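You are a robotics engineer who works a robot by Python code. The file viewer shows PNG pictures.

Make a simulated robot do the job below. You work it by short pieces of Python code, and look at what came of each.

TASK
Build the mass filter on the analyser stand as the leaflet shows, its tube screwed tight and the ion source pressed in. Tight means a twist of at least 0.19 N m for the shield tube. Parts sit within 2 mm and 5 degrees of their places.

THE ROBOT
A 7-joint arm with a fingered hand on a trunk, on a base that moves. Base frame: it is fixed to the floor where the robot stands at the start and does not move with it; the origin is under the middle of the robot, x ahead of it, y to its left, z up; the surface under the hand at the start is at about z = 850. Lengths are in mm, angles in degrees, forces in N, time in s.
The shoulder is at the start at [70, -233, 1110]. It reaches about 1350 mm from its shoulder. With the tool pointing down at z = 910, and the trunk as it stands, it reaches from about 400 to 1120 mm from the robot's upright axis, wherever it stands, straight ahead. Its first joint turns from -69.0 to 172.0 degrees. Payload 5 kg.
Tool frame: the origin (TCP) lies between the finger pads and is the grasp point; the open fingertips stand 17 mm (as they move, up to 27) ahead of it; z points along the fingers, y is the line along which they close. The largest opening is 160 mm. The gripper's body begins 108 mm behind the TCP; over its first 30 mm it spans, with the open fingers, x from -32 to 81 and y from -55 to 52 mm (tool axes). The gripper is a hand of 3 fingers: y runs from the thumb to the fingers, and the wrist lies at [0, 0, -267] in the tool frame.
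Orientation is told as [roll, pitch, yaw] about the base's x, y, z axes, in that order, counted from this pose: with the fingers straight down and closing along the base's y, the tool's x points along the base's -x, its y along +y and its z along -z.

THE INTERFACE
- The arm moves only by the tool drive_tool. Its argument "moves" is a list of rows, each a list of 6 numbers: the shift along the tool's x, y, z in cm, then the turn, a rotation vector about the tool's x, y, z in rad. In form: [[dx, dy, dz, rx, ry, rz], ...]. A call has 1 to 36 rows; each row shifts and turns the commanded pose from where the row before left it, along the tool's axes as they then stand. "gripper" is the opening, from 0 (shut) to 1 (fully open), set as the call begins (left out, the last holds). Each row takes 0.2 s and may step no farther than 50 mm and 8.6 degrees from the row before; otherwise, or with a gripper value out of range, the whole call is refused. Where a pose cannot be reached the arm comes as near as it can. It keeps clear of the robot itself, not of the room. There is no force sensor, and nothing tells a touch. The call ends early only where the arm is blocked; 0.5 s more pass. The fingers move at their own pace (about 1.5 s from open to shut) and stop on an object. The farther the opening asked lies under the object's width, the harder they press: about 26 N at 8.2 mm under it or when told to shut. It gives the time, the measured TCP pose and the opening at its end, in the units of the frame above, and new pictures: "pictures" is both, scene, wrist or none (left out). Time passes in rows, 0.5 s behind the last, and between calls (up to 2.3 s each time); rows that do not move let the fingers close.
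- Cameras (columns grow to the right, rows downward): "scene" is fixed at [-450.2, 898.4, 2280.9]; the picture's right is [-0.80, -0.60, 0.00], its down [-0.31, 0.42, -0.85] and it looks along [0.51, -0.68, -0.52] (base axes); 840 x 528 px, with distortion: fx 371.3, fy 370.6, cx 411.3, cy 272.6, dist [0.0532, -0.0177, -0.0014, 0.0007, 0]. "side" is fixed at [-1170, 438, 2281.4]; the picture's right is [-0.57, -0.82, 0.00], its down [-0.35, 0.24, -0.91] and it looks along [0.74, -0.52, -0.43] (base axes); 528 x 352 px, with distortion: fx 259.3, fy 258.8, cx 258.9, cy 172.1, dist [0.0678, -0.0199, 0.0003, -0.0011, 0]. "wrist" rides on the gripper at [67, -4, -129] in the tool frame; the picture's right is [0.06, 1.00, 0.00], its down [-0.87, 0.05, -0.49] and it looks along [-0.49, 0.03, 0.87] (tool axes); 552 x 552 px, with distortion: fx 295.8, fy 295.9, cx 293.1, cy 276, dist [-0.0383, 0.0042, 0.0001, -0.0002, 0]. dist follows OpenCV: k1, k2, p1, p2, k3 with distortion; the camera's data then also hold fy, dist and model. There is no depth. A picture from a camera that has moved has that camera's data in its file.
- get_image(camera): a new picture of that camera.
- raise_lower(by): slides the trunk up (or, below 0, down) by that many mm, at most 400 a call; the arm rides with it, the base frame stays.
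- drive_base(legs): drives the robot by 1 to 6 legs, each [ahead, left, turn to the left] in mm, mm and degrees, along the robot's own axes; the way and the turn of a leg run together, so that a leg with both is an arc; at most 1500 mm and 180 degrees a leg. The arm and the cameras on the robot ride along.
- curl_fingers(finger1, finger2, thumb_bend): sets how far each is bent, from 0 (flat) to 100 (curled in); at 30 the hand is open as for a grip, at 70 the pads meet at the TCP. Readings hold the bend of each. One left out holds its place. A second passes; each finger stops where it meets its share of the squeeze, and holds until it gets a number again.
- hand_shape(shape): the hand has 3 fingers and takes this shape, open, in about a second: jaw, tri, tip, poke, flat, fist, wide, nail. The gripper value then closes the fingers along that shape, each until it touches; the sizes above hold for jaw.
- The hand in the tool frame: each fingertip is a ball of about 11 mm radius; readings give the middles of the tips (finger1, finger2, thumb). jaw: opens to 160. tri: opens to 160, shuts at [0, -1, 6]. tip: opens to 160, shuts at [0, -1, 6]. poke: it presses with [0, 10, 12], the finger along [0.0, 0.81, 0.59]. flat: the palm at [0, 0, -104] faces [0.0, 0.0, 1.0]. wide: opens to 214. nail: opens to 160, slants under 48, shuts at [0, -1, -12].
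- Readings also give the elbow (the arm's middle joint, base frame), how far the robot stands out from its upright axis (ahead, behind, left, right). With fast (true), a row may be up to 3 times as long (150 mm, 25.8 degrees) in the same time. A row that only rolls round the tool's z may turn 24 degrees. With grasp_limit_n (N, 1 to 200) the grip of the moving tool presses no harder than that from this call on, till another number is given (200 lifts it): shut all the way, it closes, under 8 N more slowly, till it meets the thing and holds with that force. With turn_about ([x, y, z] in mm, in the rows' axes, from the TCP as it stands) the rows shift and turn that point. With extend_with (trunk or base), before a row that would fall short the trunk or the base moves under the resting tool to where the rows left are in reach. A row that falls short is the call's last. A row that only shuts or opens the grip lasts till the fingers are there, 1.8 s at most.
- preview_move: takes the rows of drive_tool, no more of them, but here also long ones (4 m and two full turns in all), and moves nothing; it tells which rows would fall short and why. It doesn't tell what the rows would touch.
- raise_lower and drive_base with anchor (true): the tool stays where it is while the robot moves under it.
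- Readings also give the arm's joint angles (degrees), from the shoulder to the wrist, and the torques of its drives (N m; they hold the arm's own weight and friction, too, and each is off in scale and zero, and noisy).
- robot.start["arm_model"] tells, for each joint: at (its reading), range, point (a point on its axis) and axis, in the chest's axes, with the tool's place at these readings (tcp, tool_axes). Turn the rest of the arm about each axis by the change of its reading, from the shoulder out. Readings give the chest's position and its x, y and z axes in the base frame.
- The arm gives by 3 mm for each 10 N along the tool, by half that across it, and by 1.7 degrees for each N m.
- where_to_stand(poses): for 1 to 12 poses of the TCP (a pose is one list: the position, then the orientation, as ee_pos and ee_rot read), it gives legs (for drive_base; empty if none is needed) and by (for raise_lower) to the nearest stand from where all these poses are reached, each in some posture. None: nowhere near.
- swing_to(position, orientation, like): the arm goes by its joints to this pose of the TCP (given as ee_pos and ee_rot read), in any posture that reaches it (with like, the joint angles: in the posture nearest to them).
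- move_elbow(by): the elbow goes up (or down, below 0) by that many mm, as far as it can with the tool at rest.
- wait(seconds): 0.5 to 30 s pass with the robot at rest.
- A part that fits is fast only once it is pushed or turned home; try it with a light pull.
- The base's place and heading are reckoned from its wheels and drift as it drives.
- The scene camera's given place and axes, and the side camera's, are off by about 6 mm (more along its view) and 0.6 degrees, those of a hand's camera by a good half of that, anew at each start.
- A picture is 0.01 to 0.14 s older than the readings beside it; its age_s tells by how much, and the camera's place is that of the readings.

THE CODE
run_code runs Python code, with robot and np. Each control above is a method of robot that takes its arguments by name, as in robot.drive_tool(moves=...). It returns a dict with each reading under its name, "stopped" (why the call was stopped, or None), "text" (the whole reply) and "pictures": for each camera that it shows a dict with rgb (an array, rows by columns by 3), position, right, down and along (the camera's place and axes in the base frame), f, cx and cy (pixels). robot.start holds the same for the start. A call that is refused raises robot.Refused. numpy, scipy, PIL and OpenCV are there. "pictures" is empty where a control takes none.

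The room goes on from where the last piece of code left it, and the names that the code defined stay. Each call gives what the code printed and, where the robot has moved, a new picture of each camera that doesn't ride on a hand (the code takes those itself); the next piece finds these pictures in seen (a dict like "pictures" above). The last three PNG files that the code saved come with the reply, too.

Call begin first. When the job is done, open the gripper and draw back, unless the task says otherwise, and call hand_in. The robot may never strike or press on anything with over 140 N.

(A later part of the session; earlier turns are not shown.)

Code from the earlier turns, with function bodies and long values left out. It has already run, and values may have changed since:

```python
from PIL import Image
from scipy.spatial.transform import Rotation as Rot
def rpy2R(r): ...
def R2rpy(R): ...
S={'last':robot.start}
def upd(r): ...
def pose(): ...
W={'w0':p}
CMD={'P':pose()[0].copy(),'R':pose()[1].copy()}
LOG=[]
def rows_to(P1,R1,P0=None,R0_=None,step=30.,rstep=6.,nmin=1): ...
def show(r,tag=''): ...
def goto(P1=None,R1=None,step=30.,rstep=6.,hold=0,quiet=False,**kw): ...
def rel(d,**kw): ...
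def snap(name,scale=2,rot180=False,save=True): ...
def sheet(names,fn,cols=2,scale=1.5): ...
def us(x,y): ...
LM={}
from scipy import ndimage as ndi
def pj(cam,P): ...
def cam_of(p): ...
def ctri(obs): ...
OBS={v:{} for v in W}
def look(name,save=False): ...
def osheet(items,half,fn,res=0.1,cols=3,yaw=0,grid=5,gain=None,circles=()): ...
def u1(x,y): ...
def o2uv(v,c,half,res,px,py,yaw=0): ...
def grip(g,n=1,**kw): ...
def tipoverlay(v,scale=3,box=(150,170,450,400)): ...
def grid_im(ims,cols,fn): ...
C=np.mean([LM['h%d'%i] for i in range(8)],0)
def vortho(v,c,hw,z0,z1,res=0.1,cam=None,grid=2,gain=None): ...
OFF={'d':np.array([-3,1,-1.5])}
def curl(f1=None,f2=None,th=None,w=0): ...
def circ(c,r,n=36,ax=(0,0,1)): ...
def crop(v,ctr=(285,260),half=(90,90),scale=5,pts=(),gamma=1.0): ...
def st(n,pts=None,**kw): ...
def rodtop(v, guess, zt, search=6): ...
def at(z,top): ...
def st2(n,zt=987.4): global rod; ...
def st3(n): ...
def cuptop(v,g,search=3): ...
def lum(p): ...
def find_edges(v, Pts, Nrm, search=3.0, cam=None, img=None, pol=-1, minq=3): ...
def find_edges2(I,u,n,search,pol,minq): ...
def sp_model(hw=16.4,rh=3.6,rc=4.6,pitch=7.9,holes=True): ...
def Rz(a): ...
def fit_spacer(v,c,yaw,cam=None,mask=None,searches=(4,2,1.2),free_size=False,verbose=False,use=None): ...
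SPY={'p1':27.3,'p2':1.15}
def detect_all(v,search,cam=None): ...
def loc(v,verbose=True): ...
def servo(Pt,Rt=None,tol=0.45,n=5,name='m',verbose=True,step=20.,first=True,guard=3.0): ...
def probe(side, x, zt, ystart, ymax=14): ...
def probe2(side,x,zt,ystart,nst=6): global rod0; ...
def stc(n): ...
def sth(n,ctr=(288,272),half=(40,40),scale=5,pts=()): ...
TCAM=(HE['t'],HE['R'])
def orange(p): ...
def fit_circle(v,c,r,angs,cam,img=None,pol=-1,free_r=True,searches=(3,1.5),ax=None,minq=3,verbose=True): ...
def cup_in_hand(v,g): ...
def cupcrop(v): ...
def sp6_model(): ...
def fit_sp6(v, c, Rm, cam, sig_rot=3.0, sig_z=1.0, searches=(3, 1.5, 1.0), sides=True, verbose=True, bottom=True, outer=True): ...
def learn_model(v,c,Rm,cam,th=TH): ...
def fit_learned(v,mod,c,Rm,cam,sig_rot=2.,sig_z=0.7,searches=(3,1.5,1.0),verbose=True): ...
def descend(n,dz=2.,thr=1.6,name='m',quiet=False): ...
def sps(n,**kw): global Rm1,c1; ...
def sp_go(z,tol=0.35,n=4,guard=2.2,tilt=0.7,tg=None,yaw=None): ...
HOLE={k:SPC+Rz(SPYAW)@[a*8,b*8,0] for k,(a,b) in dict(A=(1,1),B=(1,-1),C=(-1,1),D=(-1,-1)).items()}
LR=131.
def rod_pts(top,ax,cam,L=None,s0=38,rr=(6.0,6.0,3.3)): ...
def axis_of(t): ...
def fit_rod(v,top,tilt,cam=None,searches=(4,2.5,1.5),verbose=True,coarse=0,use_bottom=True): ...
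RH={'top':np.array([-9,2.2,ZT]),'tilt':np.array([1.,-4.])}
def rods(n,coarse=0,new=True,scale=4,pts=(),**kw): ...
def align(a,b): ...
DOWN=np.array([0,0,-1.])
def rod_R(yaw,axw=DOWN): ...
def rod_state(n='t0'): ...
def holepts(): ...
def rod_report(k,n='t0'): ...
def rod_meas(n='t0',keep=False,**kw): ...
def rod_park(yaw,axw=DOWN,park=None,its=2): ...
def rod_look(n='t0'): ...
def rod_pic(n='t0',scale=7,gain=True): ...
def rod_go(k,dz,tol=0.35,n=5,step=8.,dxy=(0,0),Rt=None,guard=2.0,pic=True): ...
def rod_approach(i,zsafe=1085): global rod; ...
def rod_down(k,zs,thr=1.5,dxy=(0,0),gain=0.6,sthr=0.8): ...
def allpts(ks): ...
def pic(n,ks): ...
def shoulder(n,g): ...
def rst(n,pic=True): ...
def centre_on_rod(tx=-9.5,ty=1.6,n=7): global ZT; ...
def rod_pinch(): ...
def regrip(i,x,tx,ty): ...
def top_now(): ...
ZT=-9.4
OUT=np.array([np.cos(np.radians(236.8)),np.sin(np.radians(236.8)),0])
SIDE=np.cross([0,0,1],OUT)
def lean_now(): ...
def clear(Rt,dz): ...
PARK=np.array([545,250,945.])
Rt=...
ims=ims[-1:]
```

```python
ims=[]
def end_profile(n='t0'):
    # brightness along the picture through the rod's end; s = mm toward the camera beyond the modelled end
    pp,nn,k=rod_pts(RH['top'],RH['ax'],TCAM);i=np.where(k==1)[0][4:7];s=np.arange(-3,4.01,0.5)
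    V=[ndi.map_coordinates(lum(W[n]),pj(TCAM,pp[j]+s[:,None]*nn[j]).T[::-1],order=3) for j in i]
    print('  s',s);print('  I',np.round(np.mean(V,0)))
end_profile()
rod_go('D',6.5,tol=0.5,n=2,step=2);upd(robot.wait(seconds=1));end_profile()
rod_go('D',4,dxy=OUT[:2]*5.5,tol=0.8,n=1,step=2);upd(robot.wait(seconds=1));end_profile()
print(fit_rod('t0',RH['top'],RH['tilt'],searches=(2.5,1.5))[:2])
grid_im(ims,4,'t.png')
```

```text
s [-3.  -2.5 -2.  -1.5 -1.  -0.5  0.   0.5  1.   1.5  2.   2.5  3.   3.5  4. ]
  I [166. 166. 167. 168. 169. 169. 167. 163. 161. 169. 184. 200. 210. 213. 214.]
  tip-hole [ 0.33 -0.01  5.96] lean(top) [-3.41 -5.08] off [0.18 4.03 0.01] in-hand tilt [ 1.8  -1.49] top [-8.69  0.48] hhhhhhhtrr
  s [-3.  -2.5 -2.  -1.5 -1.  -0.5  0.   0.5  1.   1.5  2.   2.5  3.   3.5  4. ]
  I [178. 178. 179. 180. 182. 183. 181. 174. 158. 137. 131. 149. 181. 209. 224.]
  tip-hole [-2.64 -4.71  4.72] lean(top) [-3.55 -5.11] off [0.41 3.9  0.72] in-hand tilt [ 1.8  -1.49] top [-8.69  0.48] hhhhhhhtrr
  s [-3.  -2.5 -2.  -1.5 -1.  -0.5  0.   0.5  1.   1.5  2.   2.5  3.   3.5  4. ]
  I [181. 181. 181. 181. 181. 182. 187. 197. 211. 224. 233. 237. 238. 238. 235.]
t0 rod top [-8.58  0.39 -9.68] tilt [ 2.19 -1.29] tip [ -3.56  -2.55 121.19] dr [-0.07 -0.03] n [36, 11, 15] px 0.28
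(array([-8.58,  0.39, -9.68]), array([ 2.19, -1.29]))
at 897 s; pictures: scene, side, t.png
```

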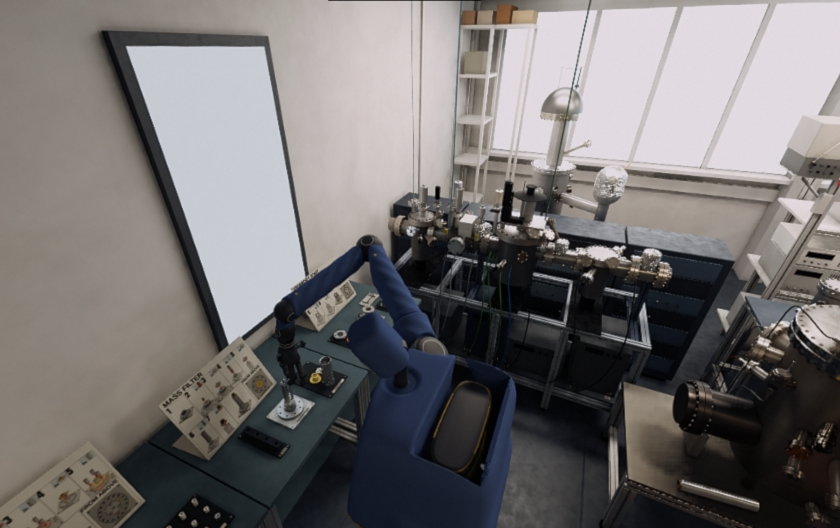

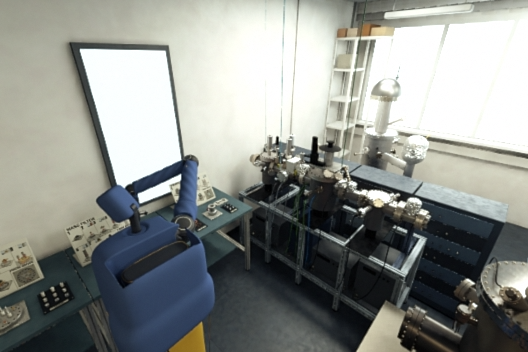

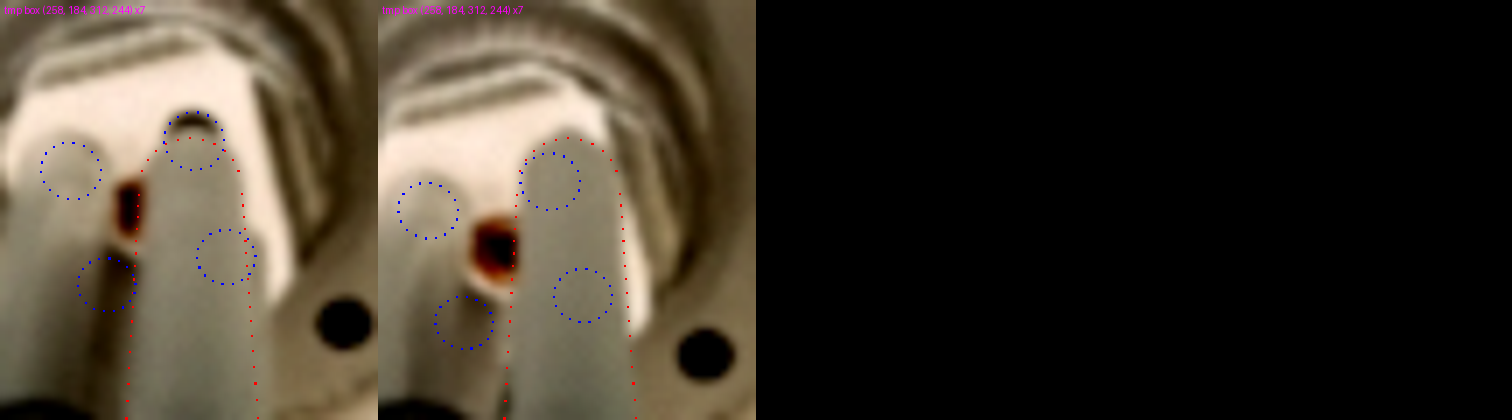

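```python
RH['top']=np.array([-8.58,0.39,ZT]);RH['tilt']=np.array([2.19,-1.29]);RH['ax']=axis_of(RH['tilt']);RH['tip']=RH['top']+LR*RH['ax'];ims=[]
rod_go('D',5.5,tol=0.6,n=2,step=2);end_profile()
rod_go('D',2.2,tol=0.3,n=5,step=2,pic=False,dxy=-OUT[:2]*0.15)
rod_down('D',[0.8,-0.8,-2.5,-4.5,-6.5],dxy=-OUT[:2]*0.15)
grid_im(ims+[crop('t0',ctr=(290,260),half=(63,70),scale=3,pts=allpts('ABC'))],4,'t.png')
```

```text
tip-hole [-0.13  0.04  4.96] lean(top) [-2.97 -4.29] off [-0.35  4.24 -0.53] in-hand tilt [ 2.19 -1.29] top [-8.58  0.39] hhhhhhhtrr
  s [-3.  -2.5 -2.  -1.5 -1.  -0.5  0.   0.5  1.   1.5  2.   2.5  3.   3.5  4. ]
  I [178. 178. 180. 181. 181. 174. 157. 128. 101.  97. 120. 158. 191. 213. 224.]
  tip-hole [-0.08  0.33  2.  ] lean(top) [-2.99 -4.29] off [0.1  3.86 0.17] in-hand tilt [ 2.19 -1.29] top [-8.58  0.39] hhhhhhhtrr
  z cmd 0.8 tip [-0.64  0.51  1.02] lag [-0.65  0.28  0.22] top shift [0.01 0.  ]
  z cmd -0.8 tip [ 0.83  0.3  -0.56] lag [0.37 0.28 0.24] top shift [ 0. -0.]
  z cmd -2.5 tip [-0.09  0.57 -2.55] lag [-0.16  0.72 -0.05] top shift [-0.    0.02]
  z cmd -4.5 tip [-0.88  0.06 -4.05] lag [-1.12  0.35  0.43] top shift [0.03 0.08]
  z cmd -6.5 tip [ 0.05  0.05 -6.33] lag [-0.64  0.38  0.19] top shift [0.01 0.05]
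at 906 s; pictures: scene, side, t.png
```

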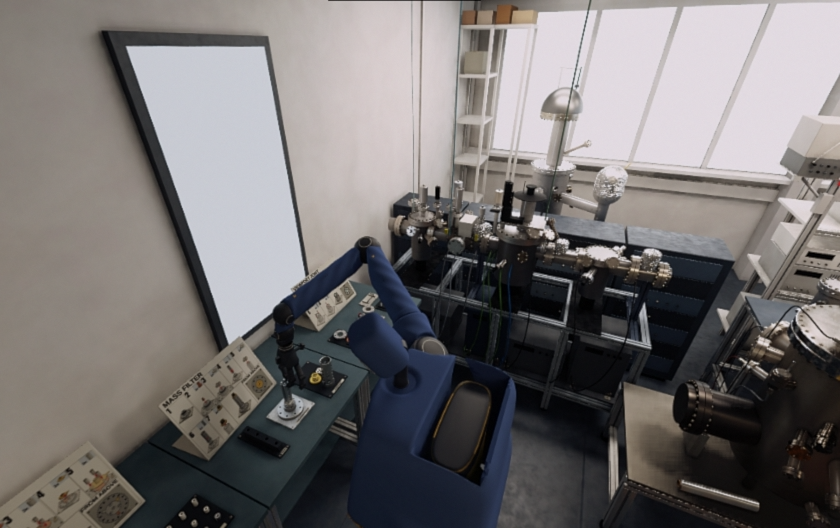

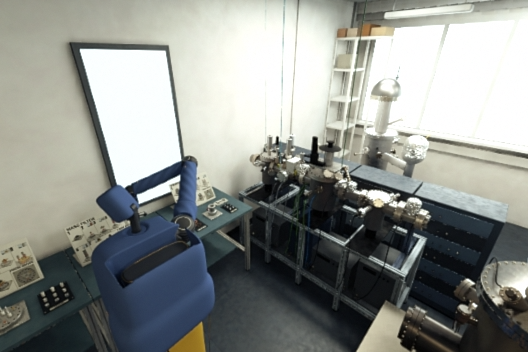

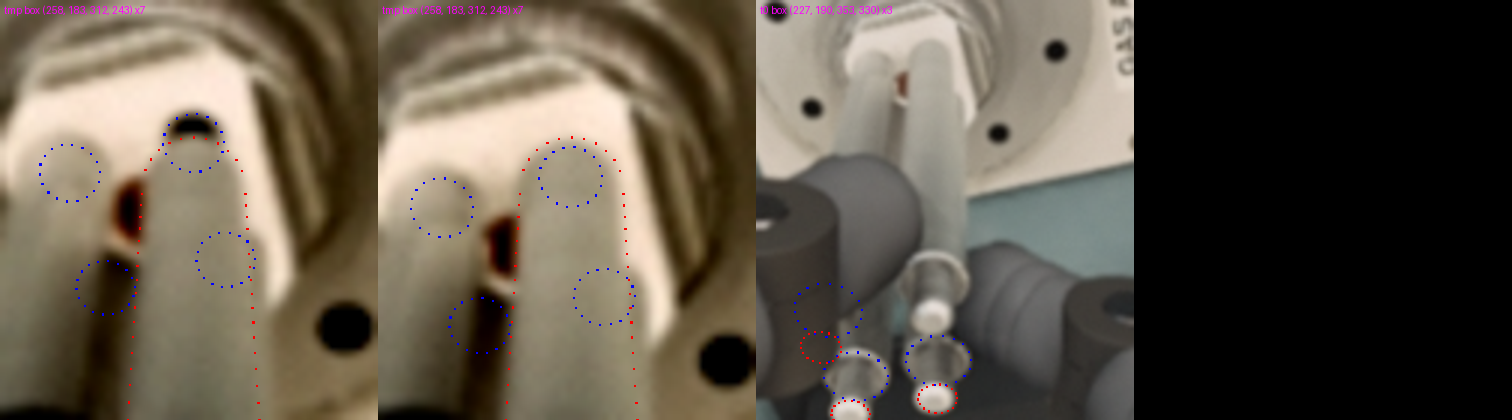

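```python
ims=[]
rod_down('D',[-8.5]);ims=[]
curl(None,66,68);pic('a','ABCD');curl(None,63,65)
rel(OUT*4+[0,0,3],step=2,quiet=True);rel([0,0,35],step=6,quiet=True,hold=1);curl(45,50,50);pic('v0','ABCD')
for n,yaw in(('v1',12),('v2',-60),('v3',170)):
    Rt=rpy2R([0,0,yaw]);goto(np.r_[C[:2],1085]-OFF['d'],Rt,quiet=True,hold=2);pic(n,'ABCD')
TOPS={}
for k in 'ABCD':
    ob=[(v,pj(cam_of(W[v]),rodtop(v,HOLE[k]+[0,0,121],1040.9,2.5))[0]) for v in('v0','v1','v2','v3')]
    X,e=ctri(ob);TOPS[k]=X;print(k,X-HOLE[k],e)
grid_im(ims,5,'t.png')
```

```text
z cmd -8.5 tip [ 0.28  0.6  -8.78] lag [ 0.25  0.57 -0.29] top shift [-0.   -0.04]
curl (None, 66, 68) [45.0, 66.0, 68.0] [[15.6, 61.1, 5.8], [-14.3, 18.8, 6.5], [-0.2, -17.2, 4.7]] 
curl (None, 63, 65) [45.0, 63.0, 65.0] [[15.6, 61.1, 5.8], [-15.1, 24.4, 5.8], [-0.6, -21.9, 4.9]] 
curl (45, 50, 50) [45.0, 51.0, 51.0] [[15.6, 61.1, 5.8], [-15.1, 47.9, 6.1], [0.1, -50.7, 4.7]] 
A [ -0.05  -0.26 120.64] [0.19 0.21 0.96 0.78]
B [  0.61  -0.14 120.42] [0.23 0.22 0.04 0.1 ]
C [  1.25  -0.28 120.31] [0.85 0.51 0.68 0.53]
D [  0.24  -0.34 120.41] [0.3  0.46 0.11 0.42]
at 921 s; pictures: scene, side, t.png
```

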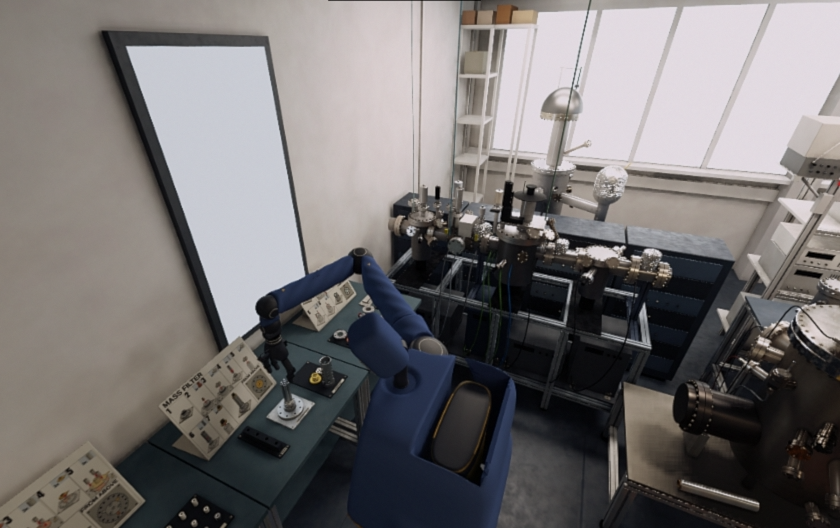

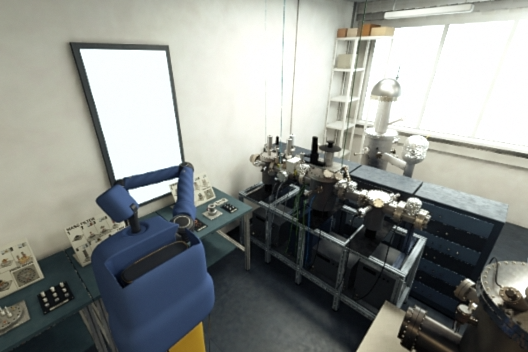

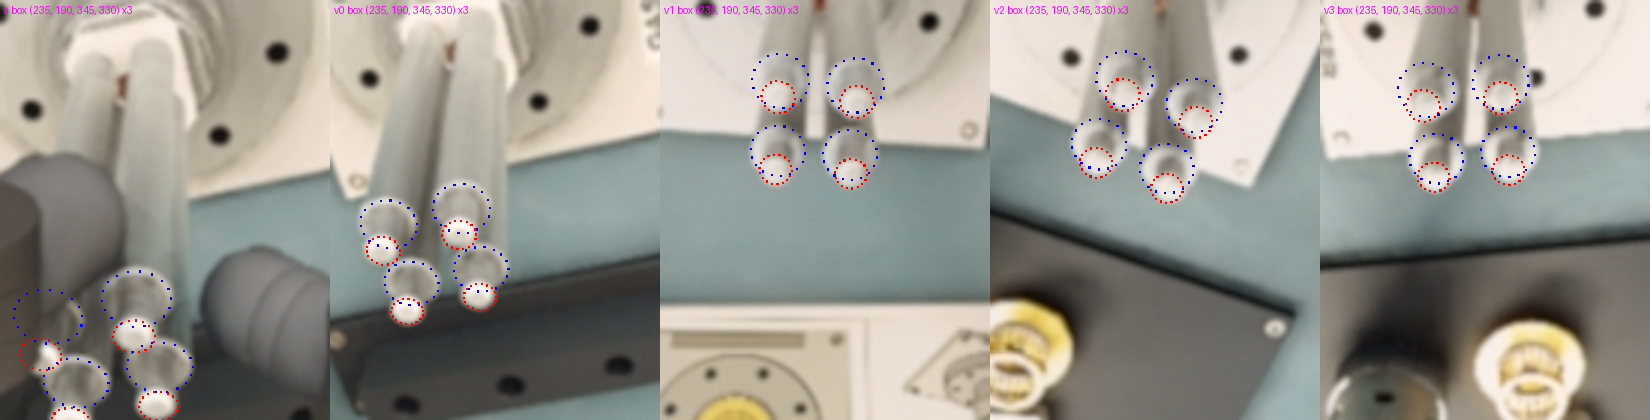

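```python
ims=[];ACT=['p1']
goto([717,73,1085],[0,0,117.3],quiet=True);upd(robot.hand_shape(shape='nail'));r=grip(42/160,n=6,grasp_limit_n=12);print(r['width'],r['fingertips'])
Rp=rpy2R([0,0,117.3]);OFF['d']=np.array([-0.5,4,-0.5]);GN=np.array([-1.1,-0.6,0])
servo(np.r_[LM['p1'][:2],1000]-Rp@GN,Rp,name='r0',tol=1.5,guard=0);x=fit_spacer('r0',LM['p1'],SPY['p1'],verbose=True)
servo(np.r_[LM['p1'][:2],910]-Rp@GN,Rp,name='r1',tol=0.8,step=12);x=fit_spacer('r1',LM['p1'],SPY['p1'],verbose=True)
sheet(['r0','r1'],'sh1.png')
```

```text
41.9 [[14.8, 32.4, -12.3], [-15.6, 32.0, -12.3], [0.2, -33.2, -13.1]]
servo r0 4 err [125.21 699.52   0.72] rpy [ -0.15   1.62 -89.35] off [ 287.77 2476.32    7.12] hr
numpy/_core/fromnumeric.py:3860: RuntimeWarning: Mean of empty slice.
  return _methods._mean(a, axis=axis, dtype=dtype,
numpy/_core/_methods.py:144: RuntimeWarning: invalid value encountered in scalar divide
  ret = ret.dtype.type(ret / rcount)
r0 spacer [717.12  73.05  27.3    0.     0.     0.  ] n 0 med px nan
GUARD: offset [ 251.44 2327.73    7.05] was [ 162.68 1697.9     5.57]
servo r1 0 err [ 88.76 629.83   1.48] rpy [ -0.18   1.73 -89.24] off [ 251.44 2327.73    7.05] 
r1 spacer [717.12  73.05  27.3    0.     0.     0.  ] n 0 med px nan
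at 938 s; pictures: scene, side, sh1.png
```

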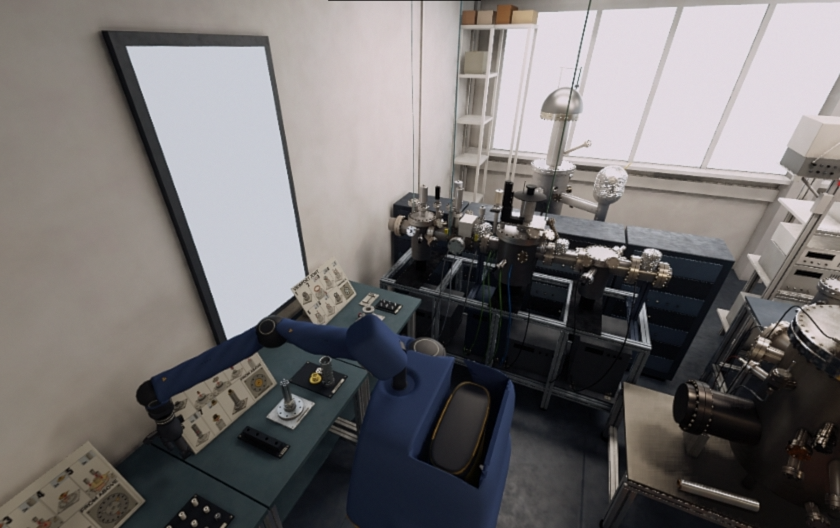

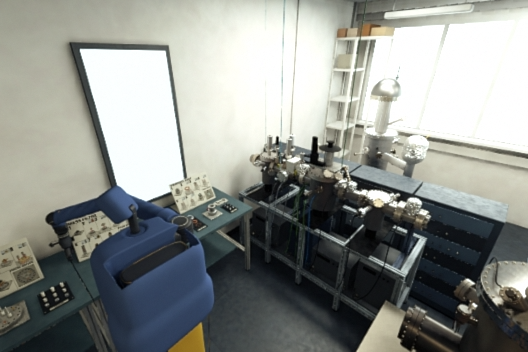

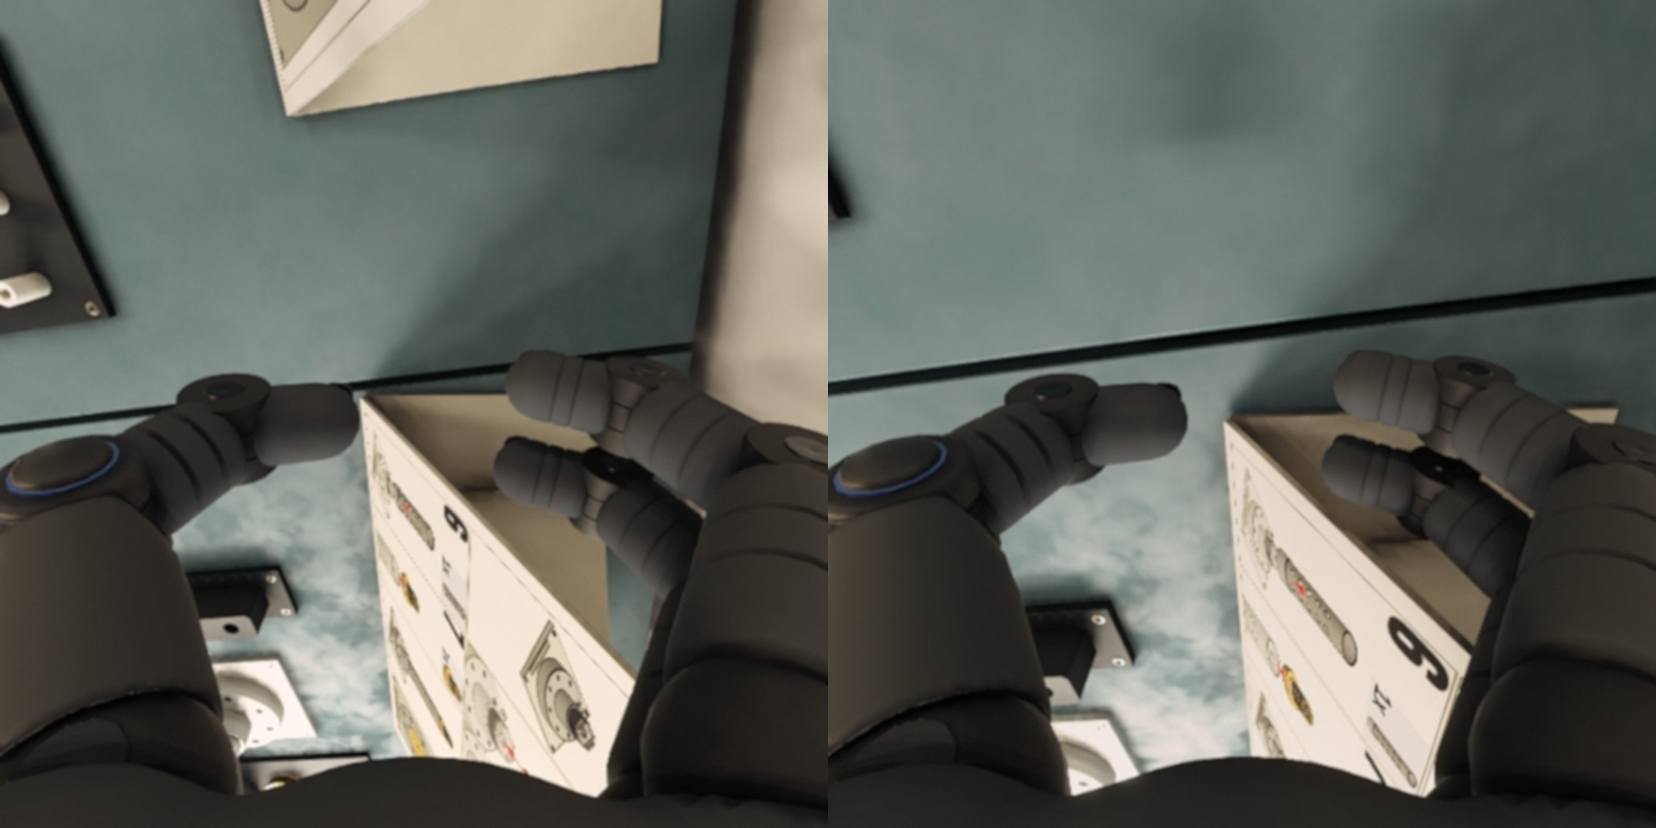

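```python
import inspect
for P,R,r in LOG[-22:]:
    sh=[v for k,v in r.items() if k.startswith('out of reach')]
    print(r['time'],'cmd',np.round(P),np.round(R2rpy(R)),'meas',r['ee_pos'],r['ee_rot'],'j7',r['joint angles'][6],'elb',r['elbow'],sh)
for k in ('scene','side'):
    p=robot.get_image(camera=k)['pictures'][k]
    Image.fromarray(p['rgb']).resize((p['rgb'].shape[1]*2,p['rgb'].shape[0]*2),Image.LANCZOS).save(k+'_now.png')
snap('w_now')
```

```text
900.2 cmd [ 640.  281. 1042.] [-0. -4. 84.] meas [640.3, 284.0, 1043.9] [0.0, -4.7, 84.0] j7 3.1 elb [518.5, -131.1, 1541.7] []
901.1 cmd [ 640.  281. 1042.] [-0. -4. 84.] meas [639.8, 285.8, 1043.1] [0.0, -4.7, 84.0] j7 3.2 elb [516.2, -130.1, 1544.1] []
901.8 cmd [ 640.  281. 1042.] [-0. -4. 84.] meas [639.8, 285.8, 1043.2] [0.0, -4.7, 84.0] j7 3.2 elb [516.2, -130.1, 1544.1] []
902.5 cmd [ 640.  281. 1041.] [-0. -4. 84.] meas [637.7, 284.8, 1041.2] [0.0, -4.7, 84.0] j7 3.3 elb [516.2, -130.1, 1544.1] []
903.4 cmd [ 640.  281. 1039.] [-0. -4. 84.] meas [639.8, 284.9, 1039.2] [0.0, -4.7, 84.0] j7 3.1 elb [516.0, -129.1, 1541.5] []
904.3 cmd [ 640.  281. 1038.] [-0. -4. 84.] meas [638.8, 285.3, 1038.5] [0.0, -4.7, 84.0] j7 3.2 elb [518.2, -126.5, 1540.7] []
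905.2 cmd [ 640.  281. 1036.] [-0. -4. 84.] meas [637.6, 284.8, 1036.9] [0.0, -4.7, 84.0] j7 3.2 elb [518.6, -132.1, 1541.2] []
906.2 cmd [ 641.  281. 1034.] [-0. -4. 84.] meas [639.1, 284.4, 1034.3] [0.0, -4.7, 84.0] j7 3.1 elb [522.1, -128.9, 1537.5] []
907.2 cmd [ 641.  281. 1032.] [-0. -4. 84.] meas [639.8, 285.3, 1032.8] [0.0, -4.7, 84.0] j7 3.0 elb [520.5, -128.5, 1536.9] []
909.9 cmd [ 638.  277. 1035.] [-0. -4. 84.] meas [637.1, 281.8, 1034.4] [-0.1, -4.7, 84.0] j7 3.0 elb [521.1, -134.0, 1537.4] []
911.4 cmd [ 638.  277. 1070.] [-0. -4. 84.] meas [636.2, 281.0, 1068.5] [-0.1, -4.7, 84.0] j7 3.3 elb [507.0, -135.7, 1558.3] []
916.1 cmd [ 652.  303. 1086.] [ 0. -0. 12.] meas [649.6, 306.6, 1084.6] [0.3, 0.0, 11.7] j7 75.9 elb [528.7, -88.5, 1564.1] []
918.9 cmd [ 652.  303. 1086.] [  0.   0. -60.] meas [649.4, 307.0, 1084.7] [0.0, -0.1, -60.2] j7 148.0 elb [531.4, -93.8, 1560.0] []
920.8 cmd [ 652.  303. 1086.] [  0.   0. 170.] meas [652.8, 306.0, 1085.9] [-0.3, 0.5, -87.8] j7 173.1 elb [547.0, -105.8, 1487.4] ['row 6 (row 6: joint 5, 7 at its end (1 is at the shoulder); short by 1.0 mm and 6.0 degrees)']
921.5 cmd [ 717.   73. 1085.] [  0.   0. 117.] meas [662.8, 308.6, 1086.2] [-0.9, 0.7, -89.3] j7 173.0 elb [549.5, -101.9, 1483.8] ['row 1 (row 1: joint 5, 7 at its end (1 is at the shoulder); short by 16.0 mm and 5.0 degrees)']
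925.9 cmd [ 717.   73. 1085.] [  0.   0. 117.] meas [662.6, 309.0, 1086.5] [-0.9, 0.7, -89.3] j7 173.0 elb [547.6, -101.6, 1483.8] []
927.8 cmd [ 718.   68. 1001.] [  0.   0. 117.] meas [663.9, 314.2, 1001.2] [-0.8, 0.7, -89.3] j7 173.0 elb [564.2, -94.1, 1439.1] []
930.2 cmd [ 762. -139.  999.] [  0.   0. 117.] meas [715.4, 522.0, 1003.0] [-0.9, 0.7, -89.3] j7 173.0 elb [603.2, 112.0, 1431.7] []
933.6 cmd [ 763. -522.  997.] [  0.   0. 117.] meas [838.0, 765.4, 1002.4] [-0.2, 1.0, -89.3] j7 170.0 elb [493.7, 450.2, 1432.3] ['row 10 (row 10: joint 2, 3, 7 at its end (1 is at the shoulder); short by 23.0 mm and 1.0 degrees)']
934.0 cmd [  660. -1113.   995.] [  0.   0. 117.] meas [839.6, 765.7, 1001.7] [-0.3, 1.1, -89.4] j7 169.9 elb [490.2, 456.9, 1429.0] ['row 1 (row 1: joint 2, 3, 7 at its end (1 is at the shoulder); short by 26.0 mm and 0.0 degrees)']
934.7 cmd [  555. -1705.   994.] [  0.   0. 117.] meas [842.4, 769.2, 1000.5] [-0.1, 1.6, -89.3] j7 170.6 elb [492.6, 456.2, 1429.5] ['row 1 (row 1: joint 2, 3, 7 at its end (1 is at the shoulder); short by 27.0 mm and 0.0 degrees)']
937.8 cmd [  554. -1626.   904.] [  0.   0. 117.] meas [805.8, 699.6, 911.3] [-0.1, 1.7, -89.3] j7 163.7 elb [560.1, 348.7, 1395.3] []
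at 938 s; pictures: scene_now.png, side_now.png, w_now.png
```

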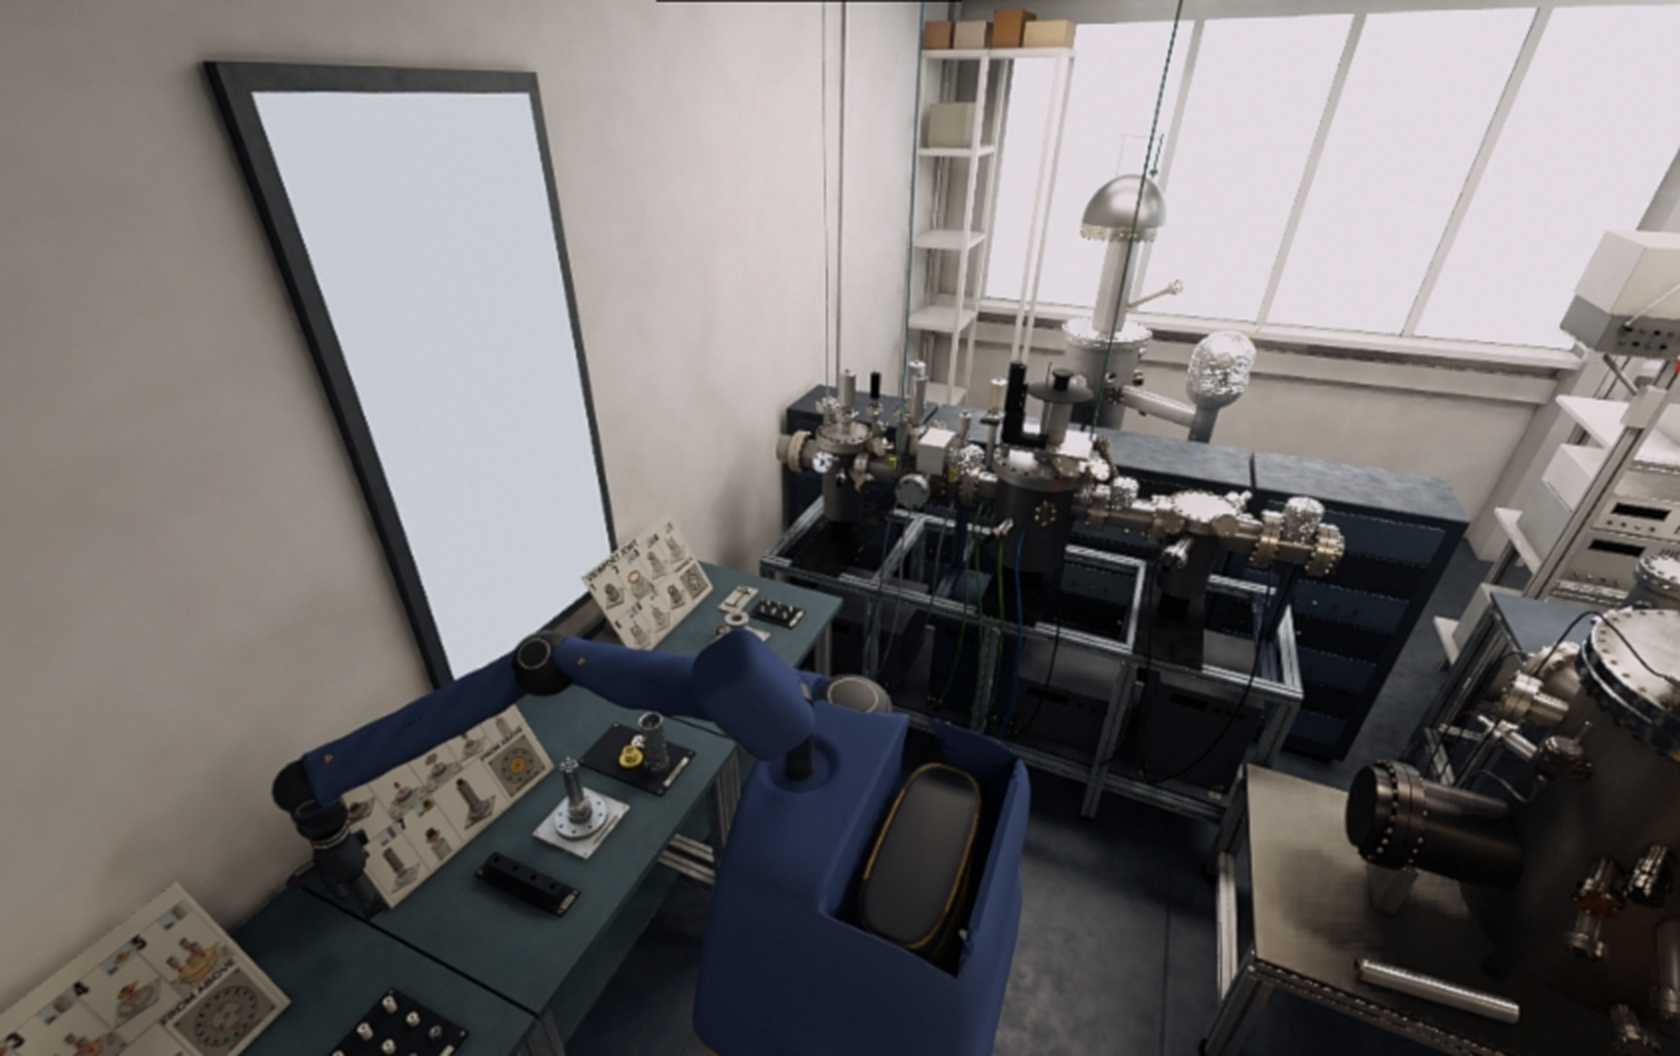

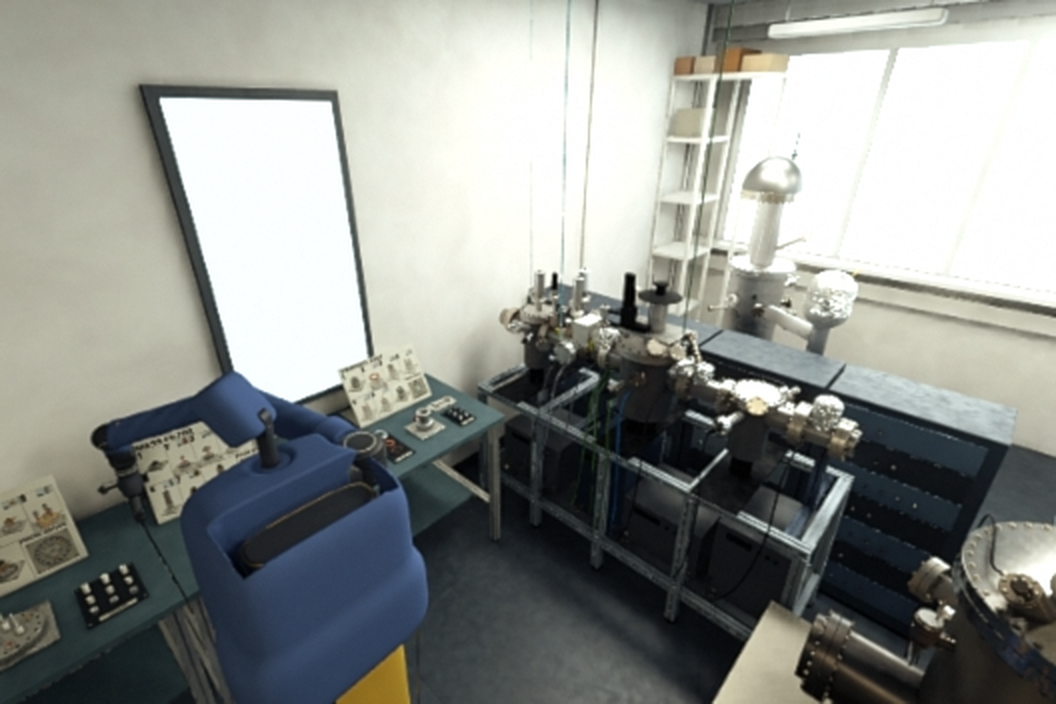

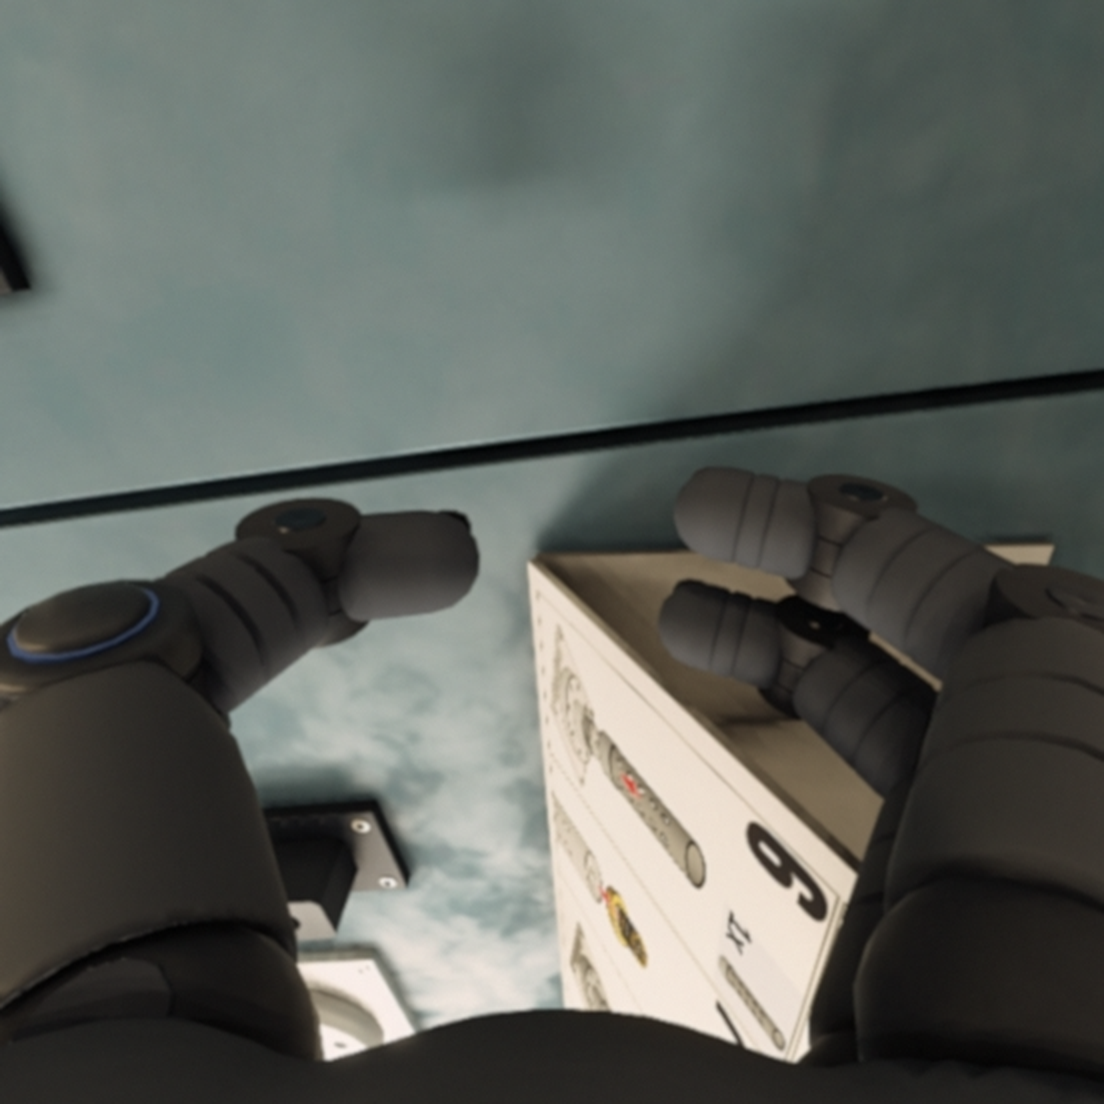

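```python
def run_rows(rows,**kw):
    r=None
    for i in range(0,len(rows),36):
        r=upd(robot.drive_tool(moves=rows[i:i+36],**kw))
        for row in rows[i:i+36]:
            CMD['P']=CMD['P']+CMD['R']@(np.array(row[:3])*10)
            CMD['R']=CMD['R']@Rot.from_rotvec(row[3:]).as_matrix()
        LOG.append((CMD['P'].copy(),CMD['R'].copy(),{k:v for k,v in r.items() if k!='pictures'}))
        short=[v for k,v in r.items() if k.startswith('out of reach')]
        P,R=pose();dp=np.linalg.norm(P-CMD['P']);dr=np.degrees(Rot.from_matrix(R.T@CMD['R']).magnitude())
        if r['stopped'] or short or dp>22 or dr>5:
            print('PROBLEM',r['stopped'],short,'dp',dp,'dr',dr,'\n',r['text']); CMD['P'],CMD['R']=pose(); OFF['d']=np.zeros(3); raise RuntimeError('stopped/short')
    return r
def uyaw(R):
    y=R2rpy(R)[2]; return y+360 if y<-110 else y
def goto(P1=None,R1=None,step=30.,rstep=6.,hold=0,quiet=False,**kw):
    P1=CMD['P'] if P1 is None else np.array(P1,float)
    if R1 is None: R1=CMD['R']
    R1=np.array(R1,float)
    if R1.shape==(3,): R1=rpy2R(R1)
    if abs(uyaw(R1)-uyaw(CMD['R']))>170: raise RuntimeError('yaw change too large; split it')
    if np.linalg.norm(P1-CMD['P'])>450: raise RuntimeError('move too long')
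    rows=rows_to(P1,R1,step=step,rstep=rstep)+[[0.]*6]*hold
    r=run_rows(rows,**kw)
    if not quiet: show(r)
    return r
def servo(Pt,Rt=None,tol=0.45,n=5,name='m',verbose=True,step=20.,first=True,guard=4.0):
    Pt=np.array(Pt,float); guard=min(max(guard,2.),10.)
    if Rt is not None and np.shape(Rt)==(3,): Rt=rpy2R(Rt)
    off0=OFF['d'].copy()
    if first: goto(Pt-OFF['d'],Rt,quiet=True,hold=2,step=step)
    for i in range(n):
        snap(name,save=False);P,R=loc(name,False);e=Pt-P;off=P-CMD['P']
        if np.abs(off-off0).max()>guard or np.abs(e).max()>12: print('GUARD: offset',off,'was',off0);break
        OFF['d']=0.6*OFF['d']+0.4*off
        if np.abs(e).max()<tol or i==n-1: break
        goto(CMD['P']+e*0.85,quiet=True,hold=1)
    if verbose: print('servo',name,i,'err',-e,'rpy',R2rpy(R),'off',off,''.join(k[0] for k in OBS[name]))
    return P,R
CMD['P'],CMD['R']=pose(); OFF['d']=np.zeros(3)
goto([775,715,990],step=20)
goto([720,700,1100],[0,0,-70],step=20)
goto([660,640,1200],[0,0,-40],step=20)
print(S['last']['text'])
```

```text
t 939.3 pos [774.9, 717.1, 988.4] rot [0.0, 1.7, -89.3] w 41.2 err [-0.1  2.1 -1.6] [ 0.  -0.1 -0. ] 
 t 941.1 pos [721.5, 699.7, 1097.4] rot [0.1, 0.0, -70.2] w 41.2 err [ 1.5 -0.3 -2.6] [ 0.03 -0.09 -0.2 ] 
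 t 943.6 pos [661.9, 642.0, 1198.2] rot [0.2, 0.1, -40.1] w 41.2 err [ 1.9  2.  -1.8] [ 0.22 -0.05 -0.1 ] 
time: 943.6
ee_pos: [661.9, 642.0, 1198.2]
ee_rot: [0.2, 0.1, -40.1]
width: 41.2
shape: nail
bend: [64.0, 64.0, 50.0]
fingertips: [[15.5, 32.6, -10.6], [-15.4, 31.9, -11.3], [0.2, -33.2, -13.1]]
joint angles: [122.6, 1.8, -114.6, 85.2, -69.4, 34.0, 134.5]
joint torques: [33.5, 6.78, 18.17, -5.56, -0.23, 0.38, 0.21]
elbow: [513.3, 235.6, 1647.0]
joints allow a turn about the tool's z of: [40.0, -330.0]
trunk travel left (down, up): [-750.0, 190.0]
robot x, y, heading: [-72.1, 333.0, 11.7]
stands out: [867.0, 280.0, 280.0, 318.0]
chest position: [-62.7, 330.8, 1360.0]
chest axes: [[0.9787, 0.2054, -0.0049], [-0.2054, 0.9787, 0.0013], [0.005, -0.0002, 1.0]]
at 944 s; pictures: scene, side
```

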